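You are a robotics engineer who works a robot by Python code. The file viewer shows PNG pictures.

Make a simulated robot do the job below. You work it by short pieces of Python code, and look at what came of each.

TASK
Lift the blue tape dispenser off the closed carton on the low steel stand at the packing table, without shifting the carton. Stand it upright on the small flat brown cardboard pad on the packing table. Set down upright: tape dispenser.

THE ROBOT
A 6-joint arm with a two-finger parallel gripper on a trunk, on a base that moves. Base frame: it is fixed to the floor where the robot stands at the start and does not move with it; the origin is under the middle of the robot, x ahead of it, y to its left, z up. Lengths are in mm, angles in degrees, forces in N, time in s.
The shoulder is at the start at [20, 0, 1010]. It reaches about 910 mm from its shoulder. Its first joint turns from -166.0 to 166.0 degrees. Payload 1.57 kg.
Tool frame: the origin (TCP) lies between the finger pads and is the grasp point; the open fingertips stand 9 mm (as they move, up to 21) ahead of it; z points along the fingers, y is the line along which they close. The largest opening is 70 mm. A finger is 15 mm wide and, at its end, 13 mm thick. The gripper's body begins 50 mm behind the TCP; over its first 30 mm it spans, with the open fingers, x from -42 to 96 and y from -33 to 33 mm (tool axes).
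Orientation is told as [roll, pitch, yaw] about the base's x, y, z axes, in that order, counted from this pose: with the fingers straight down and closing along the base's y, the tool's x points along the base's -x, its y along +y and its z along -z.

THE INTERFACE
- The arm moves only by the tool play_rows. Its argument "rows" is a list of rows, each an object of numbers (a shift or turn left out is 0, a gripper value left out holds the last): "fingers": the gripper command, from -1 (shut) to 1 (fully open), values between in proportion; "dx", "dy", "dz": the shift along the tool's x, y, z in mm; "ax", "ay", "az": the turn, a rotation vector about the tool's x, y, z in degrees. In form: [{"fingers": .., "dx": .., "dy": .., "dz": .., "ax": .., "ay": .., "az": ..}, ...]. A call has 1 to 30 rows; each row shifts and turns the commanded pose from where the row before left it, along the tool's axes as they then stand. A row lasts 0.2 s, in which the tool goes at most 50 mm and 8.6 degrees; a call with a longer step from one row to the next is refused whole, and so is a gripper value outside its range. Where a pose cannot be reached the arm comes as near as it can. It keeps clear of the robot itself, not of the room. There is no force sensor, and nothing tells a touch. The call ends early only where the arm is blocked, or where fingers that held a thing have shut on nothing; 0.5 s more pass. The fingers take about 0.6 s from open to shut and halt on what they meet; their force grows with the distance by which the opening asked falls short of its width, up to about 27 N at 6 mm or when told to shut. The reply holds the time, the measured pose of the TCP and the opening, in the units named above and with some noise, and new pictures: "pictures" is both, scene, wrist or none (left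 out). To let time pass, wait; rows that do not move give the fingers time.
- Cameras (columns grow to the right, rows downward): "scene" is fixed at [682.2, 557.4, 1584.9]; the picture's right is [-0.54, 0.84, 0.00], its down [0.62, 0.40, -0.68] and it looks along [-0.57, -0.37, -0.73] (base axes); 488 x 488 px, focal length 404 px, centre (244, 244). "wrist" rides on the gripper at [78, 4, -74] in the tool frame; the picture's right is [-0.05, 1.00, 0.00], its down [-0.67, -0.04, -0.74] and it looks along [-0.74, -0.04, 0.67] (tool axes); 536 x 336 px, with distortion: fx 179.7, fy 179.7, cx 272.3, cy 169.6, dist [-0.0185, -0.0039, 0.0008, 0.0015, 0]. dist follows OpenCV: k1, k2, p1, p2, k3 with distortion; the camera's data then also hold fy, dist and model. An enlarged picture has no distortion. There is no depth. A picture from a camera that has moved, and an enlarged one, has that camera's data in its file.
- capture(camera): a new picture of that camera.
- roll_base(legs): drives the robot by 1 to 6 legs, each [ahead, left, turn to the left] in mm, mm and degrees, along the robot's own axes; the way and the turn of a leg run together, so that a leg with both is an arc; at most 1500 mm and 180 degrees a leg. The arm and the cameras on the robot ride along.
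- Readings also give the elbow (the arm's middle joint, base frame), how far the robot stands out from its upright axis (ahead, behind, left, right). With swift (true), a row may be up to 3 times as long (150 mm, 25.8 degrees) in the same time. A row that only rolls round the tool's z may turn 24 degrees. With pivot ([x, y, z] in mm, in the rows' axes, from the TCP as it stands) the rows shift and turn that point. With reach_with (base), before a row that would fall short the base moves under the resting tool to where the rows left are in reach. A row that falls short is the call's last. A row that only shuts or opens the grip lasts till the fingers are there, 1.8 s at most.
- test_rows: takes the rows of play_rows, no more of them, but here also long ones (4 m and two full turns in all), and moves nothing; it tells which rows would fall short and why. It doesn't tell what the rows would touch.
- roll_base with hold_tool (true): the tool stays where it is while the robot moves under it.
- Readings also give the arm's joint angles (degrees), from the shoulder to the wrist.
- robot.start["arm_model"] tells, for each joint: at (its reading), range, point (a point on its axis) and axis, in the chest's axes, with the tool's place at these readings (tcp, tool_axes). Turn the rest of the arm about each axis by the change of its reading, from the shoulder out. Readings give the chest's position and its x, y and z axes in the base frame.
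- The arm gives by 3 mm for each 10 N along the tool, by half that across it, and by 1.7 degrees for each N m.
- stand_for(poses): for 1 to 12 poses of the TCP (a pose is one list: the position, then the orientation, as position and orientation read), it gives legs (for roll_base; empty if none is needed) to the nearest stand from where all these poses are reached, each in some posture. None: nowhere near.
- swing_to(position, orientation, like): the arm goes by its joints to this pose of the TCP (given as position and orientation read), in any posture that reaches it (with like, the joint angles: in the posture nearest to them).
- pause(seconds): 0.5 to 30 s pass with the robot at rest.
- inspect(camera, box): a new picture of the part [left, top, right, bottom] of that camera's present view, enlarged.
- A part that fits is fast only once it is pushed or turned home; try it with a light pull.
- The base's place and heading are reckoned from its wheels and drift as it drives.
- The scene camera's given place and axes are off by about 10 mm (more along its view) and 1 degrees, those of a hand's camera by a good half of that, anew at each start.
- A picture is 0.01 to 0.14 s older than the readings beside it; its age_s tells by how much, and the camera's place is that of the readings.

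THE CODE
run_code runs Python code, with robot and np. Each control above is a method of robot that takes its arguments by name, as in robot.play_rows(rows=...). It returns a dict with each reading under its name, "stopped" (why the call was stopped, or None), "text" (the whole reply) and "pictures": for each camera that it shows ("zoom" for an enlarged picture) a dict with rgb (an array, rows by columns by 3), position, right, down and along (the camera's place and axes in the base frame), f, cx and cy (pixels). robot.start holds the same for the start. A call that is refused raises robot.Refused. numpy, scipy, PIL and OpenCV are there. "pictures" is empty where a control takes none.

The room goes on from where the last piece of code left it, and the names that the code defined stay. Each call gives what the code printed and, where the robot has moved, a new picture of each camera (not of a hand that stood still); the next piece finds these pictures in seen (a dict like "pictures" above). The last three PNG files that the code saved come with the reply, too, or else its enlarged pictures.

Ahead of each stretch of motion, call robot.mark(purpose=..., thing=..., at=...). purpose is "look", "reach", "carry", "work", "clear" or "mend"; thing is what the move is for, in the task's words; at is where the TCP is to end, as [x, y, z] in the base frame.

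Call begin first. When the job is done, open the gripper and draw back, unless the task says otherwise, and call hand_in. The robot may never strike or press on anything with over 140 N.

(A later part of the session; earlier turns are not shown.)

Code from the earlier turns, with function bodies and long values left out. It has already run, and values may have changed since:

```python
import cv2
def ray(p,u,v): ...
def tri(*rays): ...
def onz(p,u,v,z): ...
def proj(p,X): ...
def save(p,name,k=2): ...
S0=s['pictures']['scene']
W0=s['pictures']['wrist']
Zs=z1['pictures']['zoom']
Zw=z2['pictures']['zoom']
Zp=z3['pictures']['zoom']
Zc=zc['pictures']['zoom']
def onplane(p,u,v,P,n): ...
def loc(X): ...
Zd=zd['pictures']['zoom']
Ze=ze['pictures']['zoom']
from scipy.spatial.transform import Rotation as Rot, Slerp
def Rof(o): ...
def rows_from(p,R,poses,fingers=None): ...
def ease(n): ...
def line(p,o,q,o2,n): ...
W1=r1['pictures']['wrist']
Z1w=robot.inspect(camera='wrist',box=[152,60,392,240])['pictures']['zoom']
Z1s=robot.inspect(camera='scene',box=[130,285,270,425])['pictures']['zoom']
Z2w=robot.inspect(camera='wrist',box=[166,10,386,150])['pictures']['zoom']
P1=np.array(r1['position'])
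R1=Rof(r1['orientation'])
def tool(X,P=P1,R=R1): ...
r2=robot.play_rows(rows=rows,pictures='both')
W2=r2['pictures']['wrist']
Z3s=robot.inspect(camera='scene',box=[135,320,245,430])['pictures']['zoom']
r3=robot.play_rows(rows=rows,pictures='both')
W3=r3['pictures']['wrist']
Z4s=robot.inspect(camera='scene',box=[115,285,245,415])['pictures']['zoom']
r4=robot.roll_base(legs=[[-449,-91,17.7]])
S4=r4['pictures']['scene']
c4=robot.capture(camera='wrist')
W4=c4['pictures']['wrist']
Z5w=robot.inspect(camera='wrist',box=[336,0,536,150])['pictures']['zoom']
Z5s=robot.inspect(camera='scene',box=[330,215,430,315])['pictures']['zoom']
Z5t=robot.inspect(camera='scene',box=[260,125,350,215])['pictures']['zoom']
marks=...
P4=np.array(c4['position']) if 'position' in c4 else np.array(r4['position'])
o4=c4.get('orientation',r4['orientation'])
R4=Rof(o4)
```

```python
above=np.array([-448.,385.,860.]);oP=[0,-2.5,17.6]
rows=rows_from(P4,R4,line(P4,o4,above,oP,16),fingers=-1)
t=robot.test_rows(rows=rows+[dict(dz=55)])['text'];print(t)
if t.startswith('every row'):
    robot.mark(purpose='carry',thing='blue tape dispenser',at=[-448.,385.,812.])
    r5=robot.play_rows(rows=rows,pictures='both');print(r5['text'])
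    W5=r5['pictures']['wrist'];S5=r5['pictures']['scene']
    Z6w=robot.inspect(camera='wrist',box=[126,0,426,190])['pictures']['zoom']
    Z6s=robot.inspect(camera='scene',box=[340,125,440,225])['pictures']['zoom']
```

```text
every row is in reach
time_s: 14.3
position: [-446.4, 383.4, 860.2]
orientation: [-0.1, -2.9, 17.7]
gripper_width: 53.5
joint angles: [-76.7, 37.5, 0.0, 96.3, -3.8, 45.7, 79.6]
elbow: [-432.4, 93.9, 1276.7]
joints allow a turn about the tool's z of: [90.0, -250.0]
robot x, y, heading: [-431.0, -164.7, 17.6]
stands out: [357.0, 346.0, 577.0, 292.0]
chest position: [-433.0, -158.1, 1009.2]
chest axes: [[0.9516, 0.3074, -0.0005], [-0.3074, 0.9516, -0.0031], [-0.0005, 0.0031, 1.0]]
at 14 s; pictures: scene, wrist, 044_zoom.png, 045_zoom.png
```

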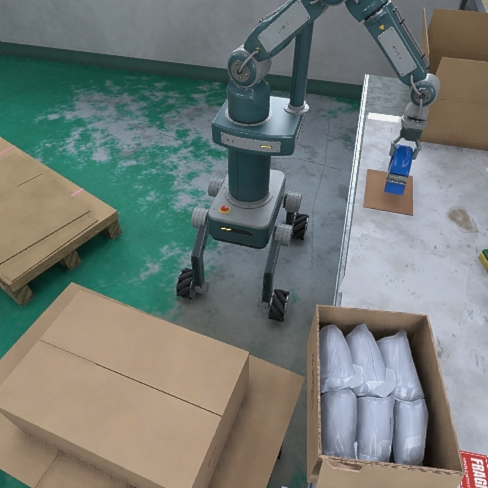

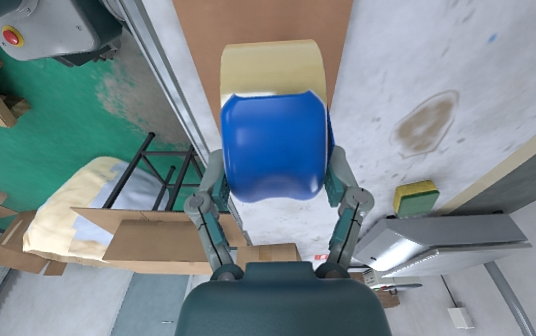

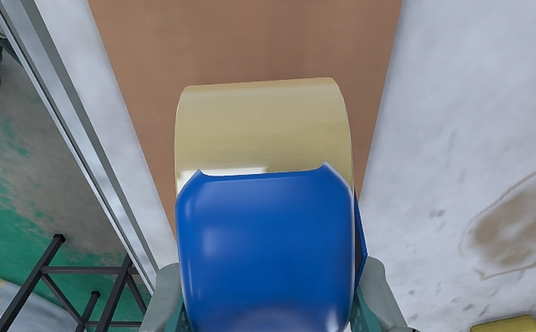

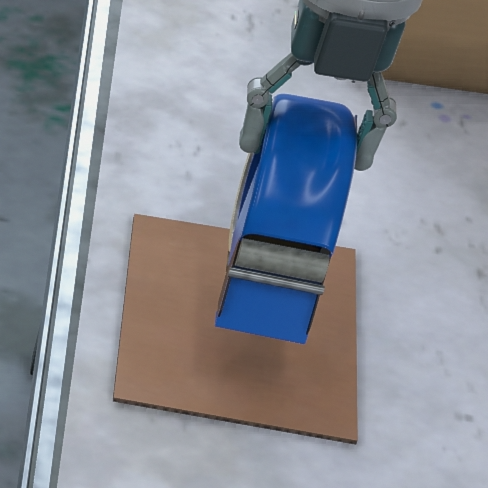

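```python
P5=np.array(r5['position']);R5=Rof(r5['orientation'])
y5=np.radians(17.6);a5=np.array([np.cos(y5),np.sin(y5),0]);l5=np.array([-np.sin(y5),np.cos(y5),0])
def rel(X): d=np.array(X)-P5;return np.array([d@a5,d@l5]).round(1)
for z in (720,725,730,735,740):
    L=[rel(onz(Z6w,*uv,z)) for uv in [(88,0),(173,234)]];Rr=[rel(onz(Z6w,*uv,z)) for uv in [(403,0),(359,200)]]
    c=[rel(onz(Z6s,*uv,z)) for uv in [(135,214),(355,249),(357,439),(114,397)]]
    print(z,L,Rr,'w',Rr[0][1]-L[0][1],Rr[1][1]-L[1][1],'scene',c,c[1][1]-c[0][1],c[2][1]-c[3][1])
print('tips',proj(Z6s,P5+R5@[0,33,15]),proj(Z6s,P5+R5@[0,-33,15]))
Fr=P5+85*a5+[0,0,-83]
print('front',proj(Z6s,Fr+27.5*l5),proj(Z6s,Fr-27.5*l5))
print('thick',onplane(Z6s,357,444,onz(Z6s,357,439,730),a5))
Z7w=robot.inspect(camera='wrist',box=[356,10,536,170])['pictures']['zoom']
Z7s=robot.inspect(camera='scene',box=[398,155,488,245])['pictures']['zoom']
```

```text
720 [array([-63.2, -83.7]), array([ 85.8, -83.1])] [array([-54.8,  75.4]), array([60. , 75.7])] w 159.10000000000002 158.8 scene [array([-102.2,  -63.8]), array([-102. ,   88.5]), array([100.6,  88.3]), array([101.1, -64.2])] 152.3 152.5
725 [array([-63.5, -81.6]), array([ 81.8, -81. ])] [array([-55.4,  73.7]), array([56.7, 74. ])] w 155.3 155.0 scene [array([-95. , -64.5]), array([-94.9,  87. ]), array([106.5,  86.8]), array([107.1, -64.8])] 151.5 151.6
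730 [array([-64. , -79.5]), array([ 78., -79.])] [array([-56. ,  72.1]), array([53.4, 72.3])] w 151.6 151.3 scene [array([-87.9, -65.1]), array([-87.8,  85.4]), array([112.5,  85.3]), array([113.1, -65.5])] 150.5 150.8
735 [array([-64.4, -77.3]), array([ 74. , -76.9])] [array([-56.7,  70.4]), array([50. , 70.7])] w 147.7 147.60000000000002 scene [array([-80.9, -65.7]), array([-80.7,  83.9]), array([118.5,  83.7]), array([119. , -66.1])] 149.60000000000002 149.8
740 [array([-64.8, -75.3]), array([ 70.1, -74.8])] [array([-57.3,  68.7]), array([46.7, 69. ])] w 144.0 143.8 scene [array([-73.7, -66.4]), array([-73.6,  82.4]), array([124.4,  82.2]), array([125. , -66.7])] 148.8 148.9
tips [325.54140598 172.91604743] [218.00138325 156.47720772]
front [284.17023008 338.40108463] [194.40679039 323.36815024]
thick [-365.35517319  499.81964776  725.94264148]
at 14 s; pictures: 047_zoom.png, 048_zoom.png
```

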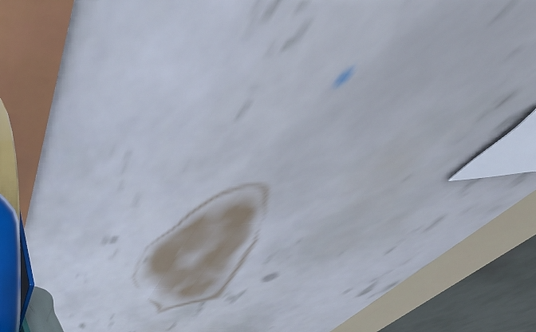

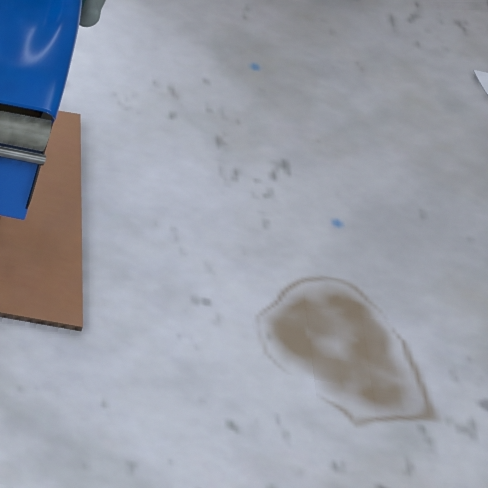

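```python
def sub(p,u,v,w=4):
    g=cv2.cvtColor(p['rgb'],cv2.COLOR_RGB2LAB)[...,1].astype(np.float32)*0+p['rgb'][...,0].astype(np.float32)
    c=cv2.cornerSubPix(g,np.array([[[u,v]]],np.float32),(w,w),(-1,-1),(3,40,0.01))[0,0];return float(c[0]),float(c[1])
for pts in ([(W1,88,159),(W2,54,193),(W3,96,148)],[(W1,383,142),(W2,404,176),(W3,374,130)]):
    q=[(p,)+sub(p,u,v) for p,u,v in pts];print([x[1:] for x in q])
    print(tri(*[ray(p,u+.5,v+.5) for p,u,v in q]))
print(tri(ray(Z2w,445,137),ray(W2,376.5,95),ray(W3,344,57)))
print('blue dot',tri(ray(Z7w,344,77),ray(Z7s,337,223)),'paper tip',tri(ray(Z7w,448,181),ray(Z7s,474,70)))
from scipy.optimize import least_squares
# small bundle fit: scene pose, hand camera mount, odometry
obs=[ # (plane, [(picture,u,v,kind)])
 ('c',[(Zs,386,428,'s'),(Zw,416,163,'w'),(Z1w,415,13,'w'),(Z2w,445,137,'w'),(W2,376.5,95,'w'),(W3,344,57,'w')]),
 ('c',[(Z1s,416,234,'s'),(W0,278.5,75.5,'w'),(W4,324.5,211.5,'o')]),
 ('c',[(Zw,448,314,'w'),(Z1w,471,152,'w'),(W2,404.5,176,'w'),(W3,374.5,130,'w')]),
 ('c',[(S0,39.5,340,'s'),(W0,135.5,173.5,'w'),(Z1w,69,248,'w'),(W2,146.5,226,'w')]),
 (None,[(S0,72,283,'s'),(W0,49,78,'w')]),
 (None,[(Ze,118,376,'s'),(W4,388,234,'o')]),
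 (None,[(Zd,274,316,'s'),(Zc,310,263,'w')]),
 ('t',[(Z7w,344,77,'o'),(Z7s,337,223,'s')]),
 (None,[(Z7w,448,181,'o'),(Z7s,474,70,'s')]),
 ('t',[(Z7w,270,277,'o'),(Z7s,486,404,'s')]),
 ('t',[(Z7w,114,240,'o'),(Z7s,205,301,'s')]),
]+[('t',[(Z5w,*w,'o'),(Z5s,*sx,'s')]) for w,sx in marks]
def cam(p,kind,x):
    M=np.array([p['right'],p['down'],p['along']]).T;o=np.array(p['position'],float)
    d=x[0:6] if kind=='s' else x[6:12]
    o=o+M@d[:3];M=M@Rot.from_rotvec(d[3:],degrees=True).as_matrix()
    if kind=='o':
        Q=Rot.from_euler('z',x[14],degrees=True).as_matrix();c0=np.array([-431,-165,0.])
        o=Q@(o-c0)+c0+[x[12],x[13],0];M=Q@M
    q=dict(p);q.update(position=o,right=M[:,0],down=M[:,1],along=M[:,2]);return q
def odo(X,x):
    Q=Rot.from_euler('z',x[14],degrees=True).as_matrix();c0=np.array([-431,-165,0.]);return Q@(X-c0)+c0+[x[12],x[13],0]
X0=[tri(*[ray(p,u,v) for p,u,v,k in o])[0] for _,o in obs]
def pz(p,u,v,z): o,d=ray(p,u,v);return o+d*(z-o[2])/d[2]
def res(x):
    r=list(x[:15]/np.array([7,7,12,.7,.7,.7,4,4,5,.4,.4,.4,8,8,.7]))
    for i,(pl,o) in enumerate(obs):
        X=x[17+3*i:20+3*i]
        for p,u,v,k in o: r+=list((proj(cam(p,k,x),X)-[u,v])/(0.8 if p['f']<410 else 1.5))
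        if pl: r.append((X[2]-x[15 if pl=='c' else 16])/0.7)
    zp=x[16]+4;cs=cam(Z6s,'s',x);cw=cam(Z6w,'o',x)
    c=[pz(cs,*uv,zp) for uv in [(135,214),(355,249),(357,439),(114,397)]]
    for (A_,B_),uvs in (((c[0],c[3]),[(88,0),(173,234)]),((c[1],c[2]),[(403,0),(359,200)])):
        for uv in uvs: r.append(np.cross((B_-A_)/np.linalg.norm(B_-A_),pz(cw,*uv,zp)-A_)[2]/0.8)
    r+=list((proj(cs,odo(P5+R5@[0,0,14],x))-[306,159])/4)
    r+=list((proj(cam(Z4s,'s',x),np.array(r3['position'])+Rof(r3['orientation'])@[0,36,14])-[320,243])/7)
    cf=cam(Z1w,'w',x);m=sum((R1.T@(onplane(cf,*uv,P1,R1[:,0])-P1))[1] for uv in [(176,210),(383,198)])/2;r.append(m/0.7)
    return np.array(r)
x0=np.concatenate([np.zeros(15),[767,725],np.ravel(X0)])
so=least_squares(res,x0,loss='soft_l1');x=so.x
print(x[:17].round(2),so.cost,np.abs(res(x)).max())
cs=cam(Z6s,'s',x);pc=np.mean([pz(cs,*uv,x[16]+4) for uv in [(135,214),(355,249),(357,439),(114,397)]],0)
d=pc-odo(P5,x);print('pad centre from TCP',d@a5,d@l5,'set-down z',849.9-x[15]+x[16]+4)
```

```text
[(86.62116241455078, 159.13479614257812), (53.643001556396484, 193.69309997558594), (95.45542907714844, 148.18048095703125)]
(array([ 409.2, -109.7,  766.4]), [0.4, 0.2, 0.3])
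[(383.16668701171875, 141.4861602783203), (404.32275390625, 175.62088012695312), (374.4975891113281, 129.65203857421875)]
(array([611.8, 390.4, 763.2]), [0.9, 0.6, 1.2])
(array([466.3, 360.7, 765.5]), [0.7, 0.4, 1.0])
blue dot (array([-537. ,  595.8,  723.9]), [5.2, 5.2]) paper tip (array([-531.1,  610.8,  821.8]), [32.0, 32.0])
[-9.6700e+00  3.0500e+00  8.5500e+00 -2.5000e-01  8.0000e-02 -3.5000e-01
 -3.9400e+00 -2.6000e-01  2.6600e+00  2.0000e-02  3.8000e-01  3.1000e-01
  5.9000e+00  6.1600e+00 -8.0000e-02  7.6304e+02  7.2665e+02] 119.2193395869994 97.98194899142891
pad centre from TCP 19.42103752962865 -5.2587254381449124 set-down z 817.5189957179066
at 14 s; pictures: none, as the robot has not moved
```

```python
del obs[8];del X0[8]
x0=np.concatenate([np.zeros(15),[767,725],np.ravel(X0)])
so=least_squares(res,x0,loss='soft_l1');x=so.x
print(x[:17].round(2).tolist(),so.cost,np.sort(np.abs(res(x)))[-5:])
cs=cam(Z6s,'s',x);cc=[pz(cs,*uv,x[16]+4) for uv in [(135,214),(355,249),(357,439),(114,397)]];pc=np.mean(cc,0)
print([np.linalg.norm(cc[i]-cc[i-1]) for i in range(4)])
C=np.linalg.inv(so.jac.T@so.jac);print('sd',np.sqrt(C[15,15]+C[16,16]-2*C[15,16]))
d=pc-odo(P5,x);print('pad centre from TCP',d@a5,d@l5,'set-down z',849.9-x[15]+x[16]+4)
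```

```text
[-9.0, 5.74, 8.53, -0.09, 0.03, -0.33, -3.94, -0.72, 3.1, 0.04, 0.36, 0.31, 6.68, 6.11, -0.03, 762.37, 726.49] 18.05695430973275 [1.10429388 1.15816951 1.28520509 1.82630392 4.99318725]
[np.float64(198.40067204256312), np.float64(148.8948014424539), np.float64(197.87336131319776), np.float64(149.06987042119792)]
sd 1.750445302275865
pad centre from TCP 17.817793755485795 -5.286510198611145 set-down z 818.0218452204306
at 14 s; pictures: none, as the robot has not moved
```

```python
put=P5+3*a5-6*l5;put[2]=815.5
robot.mark(purpose='carry',thing='blue tape dispenser',at=[float(v) for v in put])
rows=rows_from(P5,R5,line(P5,r5['orientation'],put,oP,6),fingers=-1)
r6=robot.play_rows(rows=rows,pictures='both');print(r6['text'])
W6=r6['pictures']['wrist']
Z8w=robot.inspect(camera='wrist',box=[126,0,426,190])['pictures']['zoom']
Z8s=robot.inspect(camera='scene',box=[340,125,440,225])['pictures']['zoom']
print(put)
```

```text
time_s: 15.8
position: [-441.8, 378.0, 817.3]
orientation: [0.3, -2.4, 17.7]
gripper_width: 53.5
joint angles: [-76.0, 41.3, 0.0, 98.3, -3.5, 39.5, 79.0]
elbow: [-430.9, 108.3, 1255.3]
joints allow a turn about the tool's z of: [90.0, -250.0]
robot x, y, heading: [-431.0, -164.7, 17.6]
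stands out: [357.0, 346.0, 570.0, 292.0]
chest position: [-433.0, -158.0, 1009.2]
chest axes: [[0.9516, 0.3073, -0.0005], [-0.3073, 0.9516, -0.0032], [-0.0005, 0.0032, 1.0]]
[-441.72620865  378.58796567  815.5       ]
at 16 s; pictures: scene, wrist, 050_zoom.png, 051_zoom.png
```

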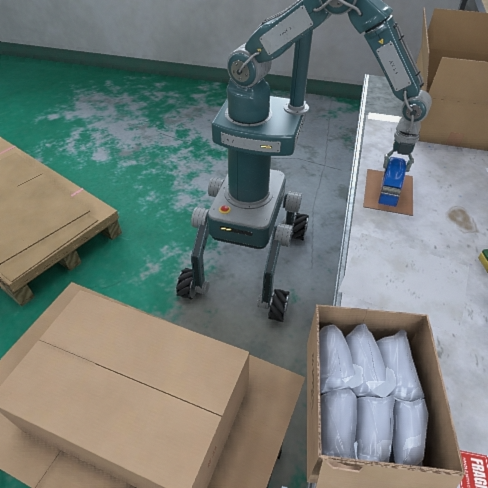

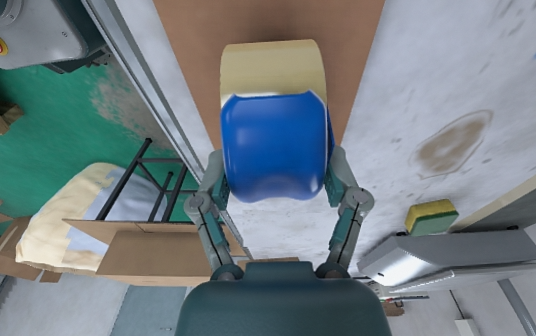

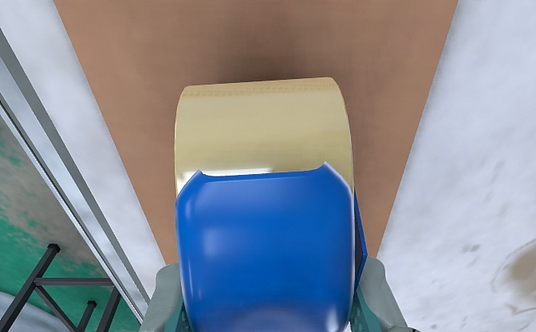

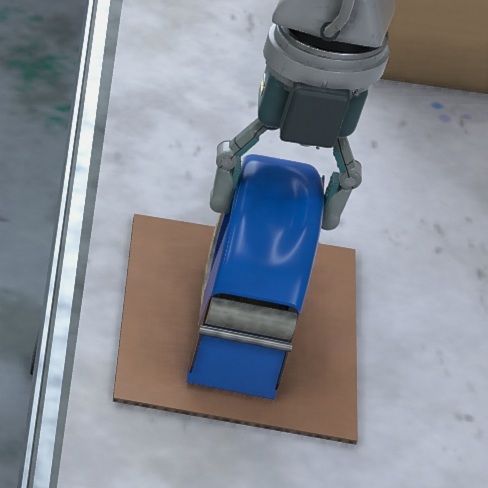

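```python
clear=put+np.array([0,0,125.])
robot.mark(purpose='clear',thing='blue tape dispenser',at=[float(v) for v in clear])
rows=[dict(fingers=1)]+rows_from(put,Rof(oP),line(put,oP,clear,[0,0,17.6],7),fingers=1)
r7=robot.play_rows(rows=rows,pictures='both');print(r7['text'])
Z9s=robot.inspect(camera='scene',box=[340,125,440,225])['pictures']['zoom']
Z9c=robot.inspect(camera='scene',box=[135,320,245,430])['pictures']['zoom']
```

```text
time_s: 18.4
position: [-441.1, 377.8, 940.9]
orientation: [0.2, 0.1, 17.6]
gripper_width: 70.0
joint angles: [-75.0, 30.0, 0.0, 94.2, 0.2, 55.6, 75.2]
elbow: [-424.7, 56.9, 1304.3]
joints allow a turn about the tool's z of: [90.0, -240.0]
robot x, y, heading: [-431.0, -164.7, 17.6]
stands out: [358.0, 346.0, 570.0, 292.0]
chest position: [-432.9, -158.5, 1009.2]
chest axes: [[0.9516, 0.3073, -0.0004], [-0.3073, 0.9516, -0.0027], [-0.0004, 0.0027, 1.0]]
at 18 s; pictures: scene, wrist, 054_zoom.png, 055_zoom.png
```

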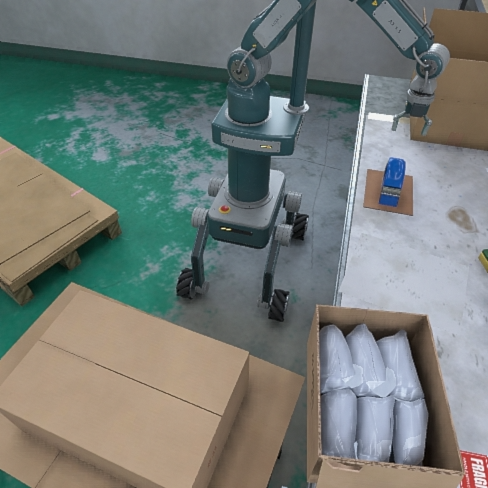

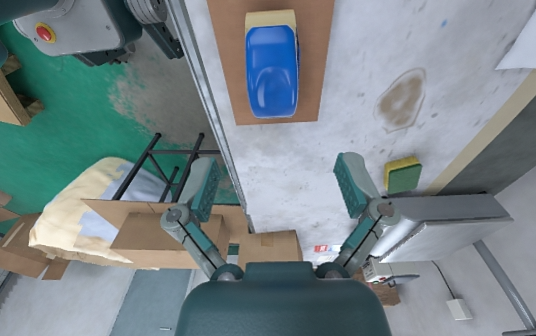

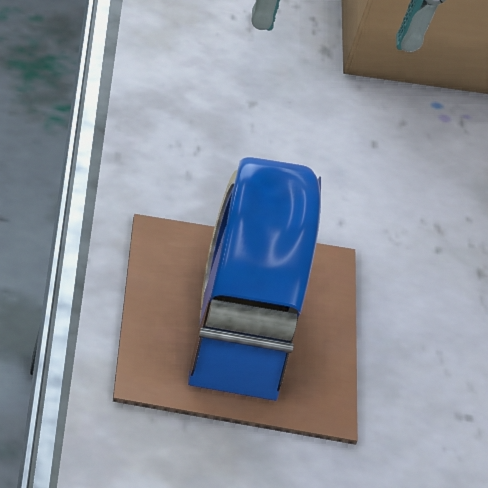

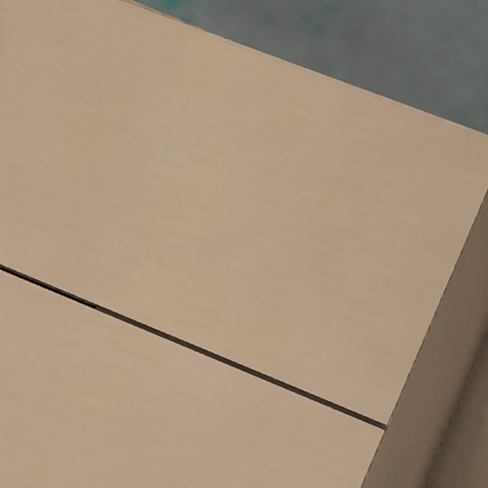

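Request:
hand_in()

```text
Handed in.
```

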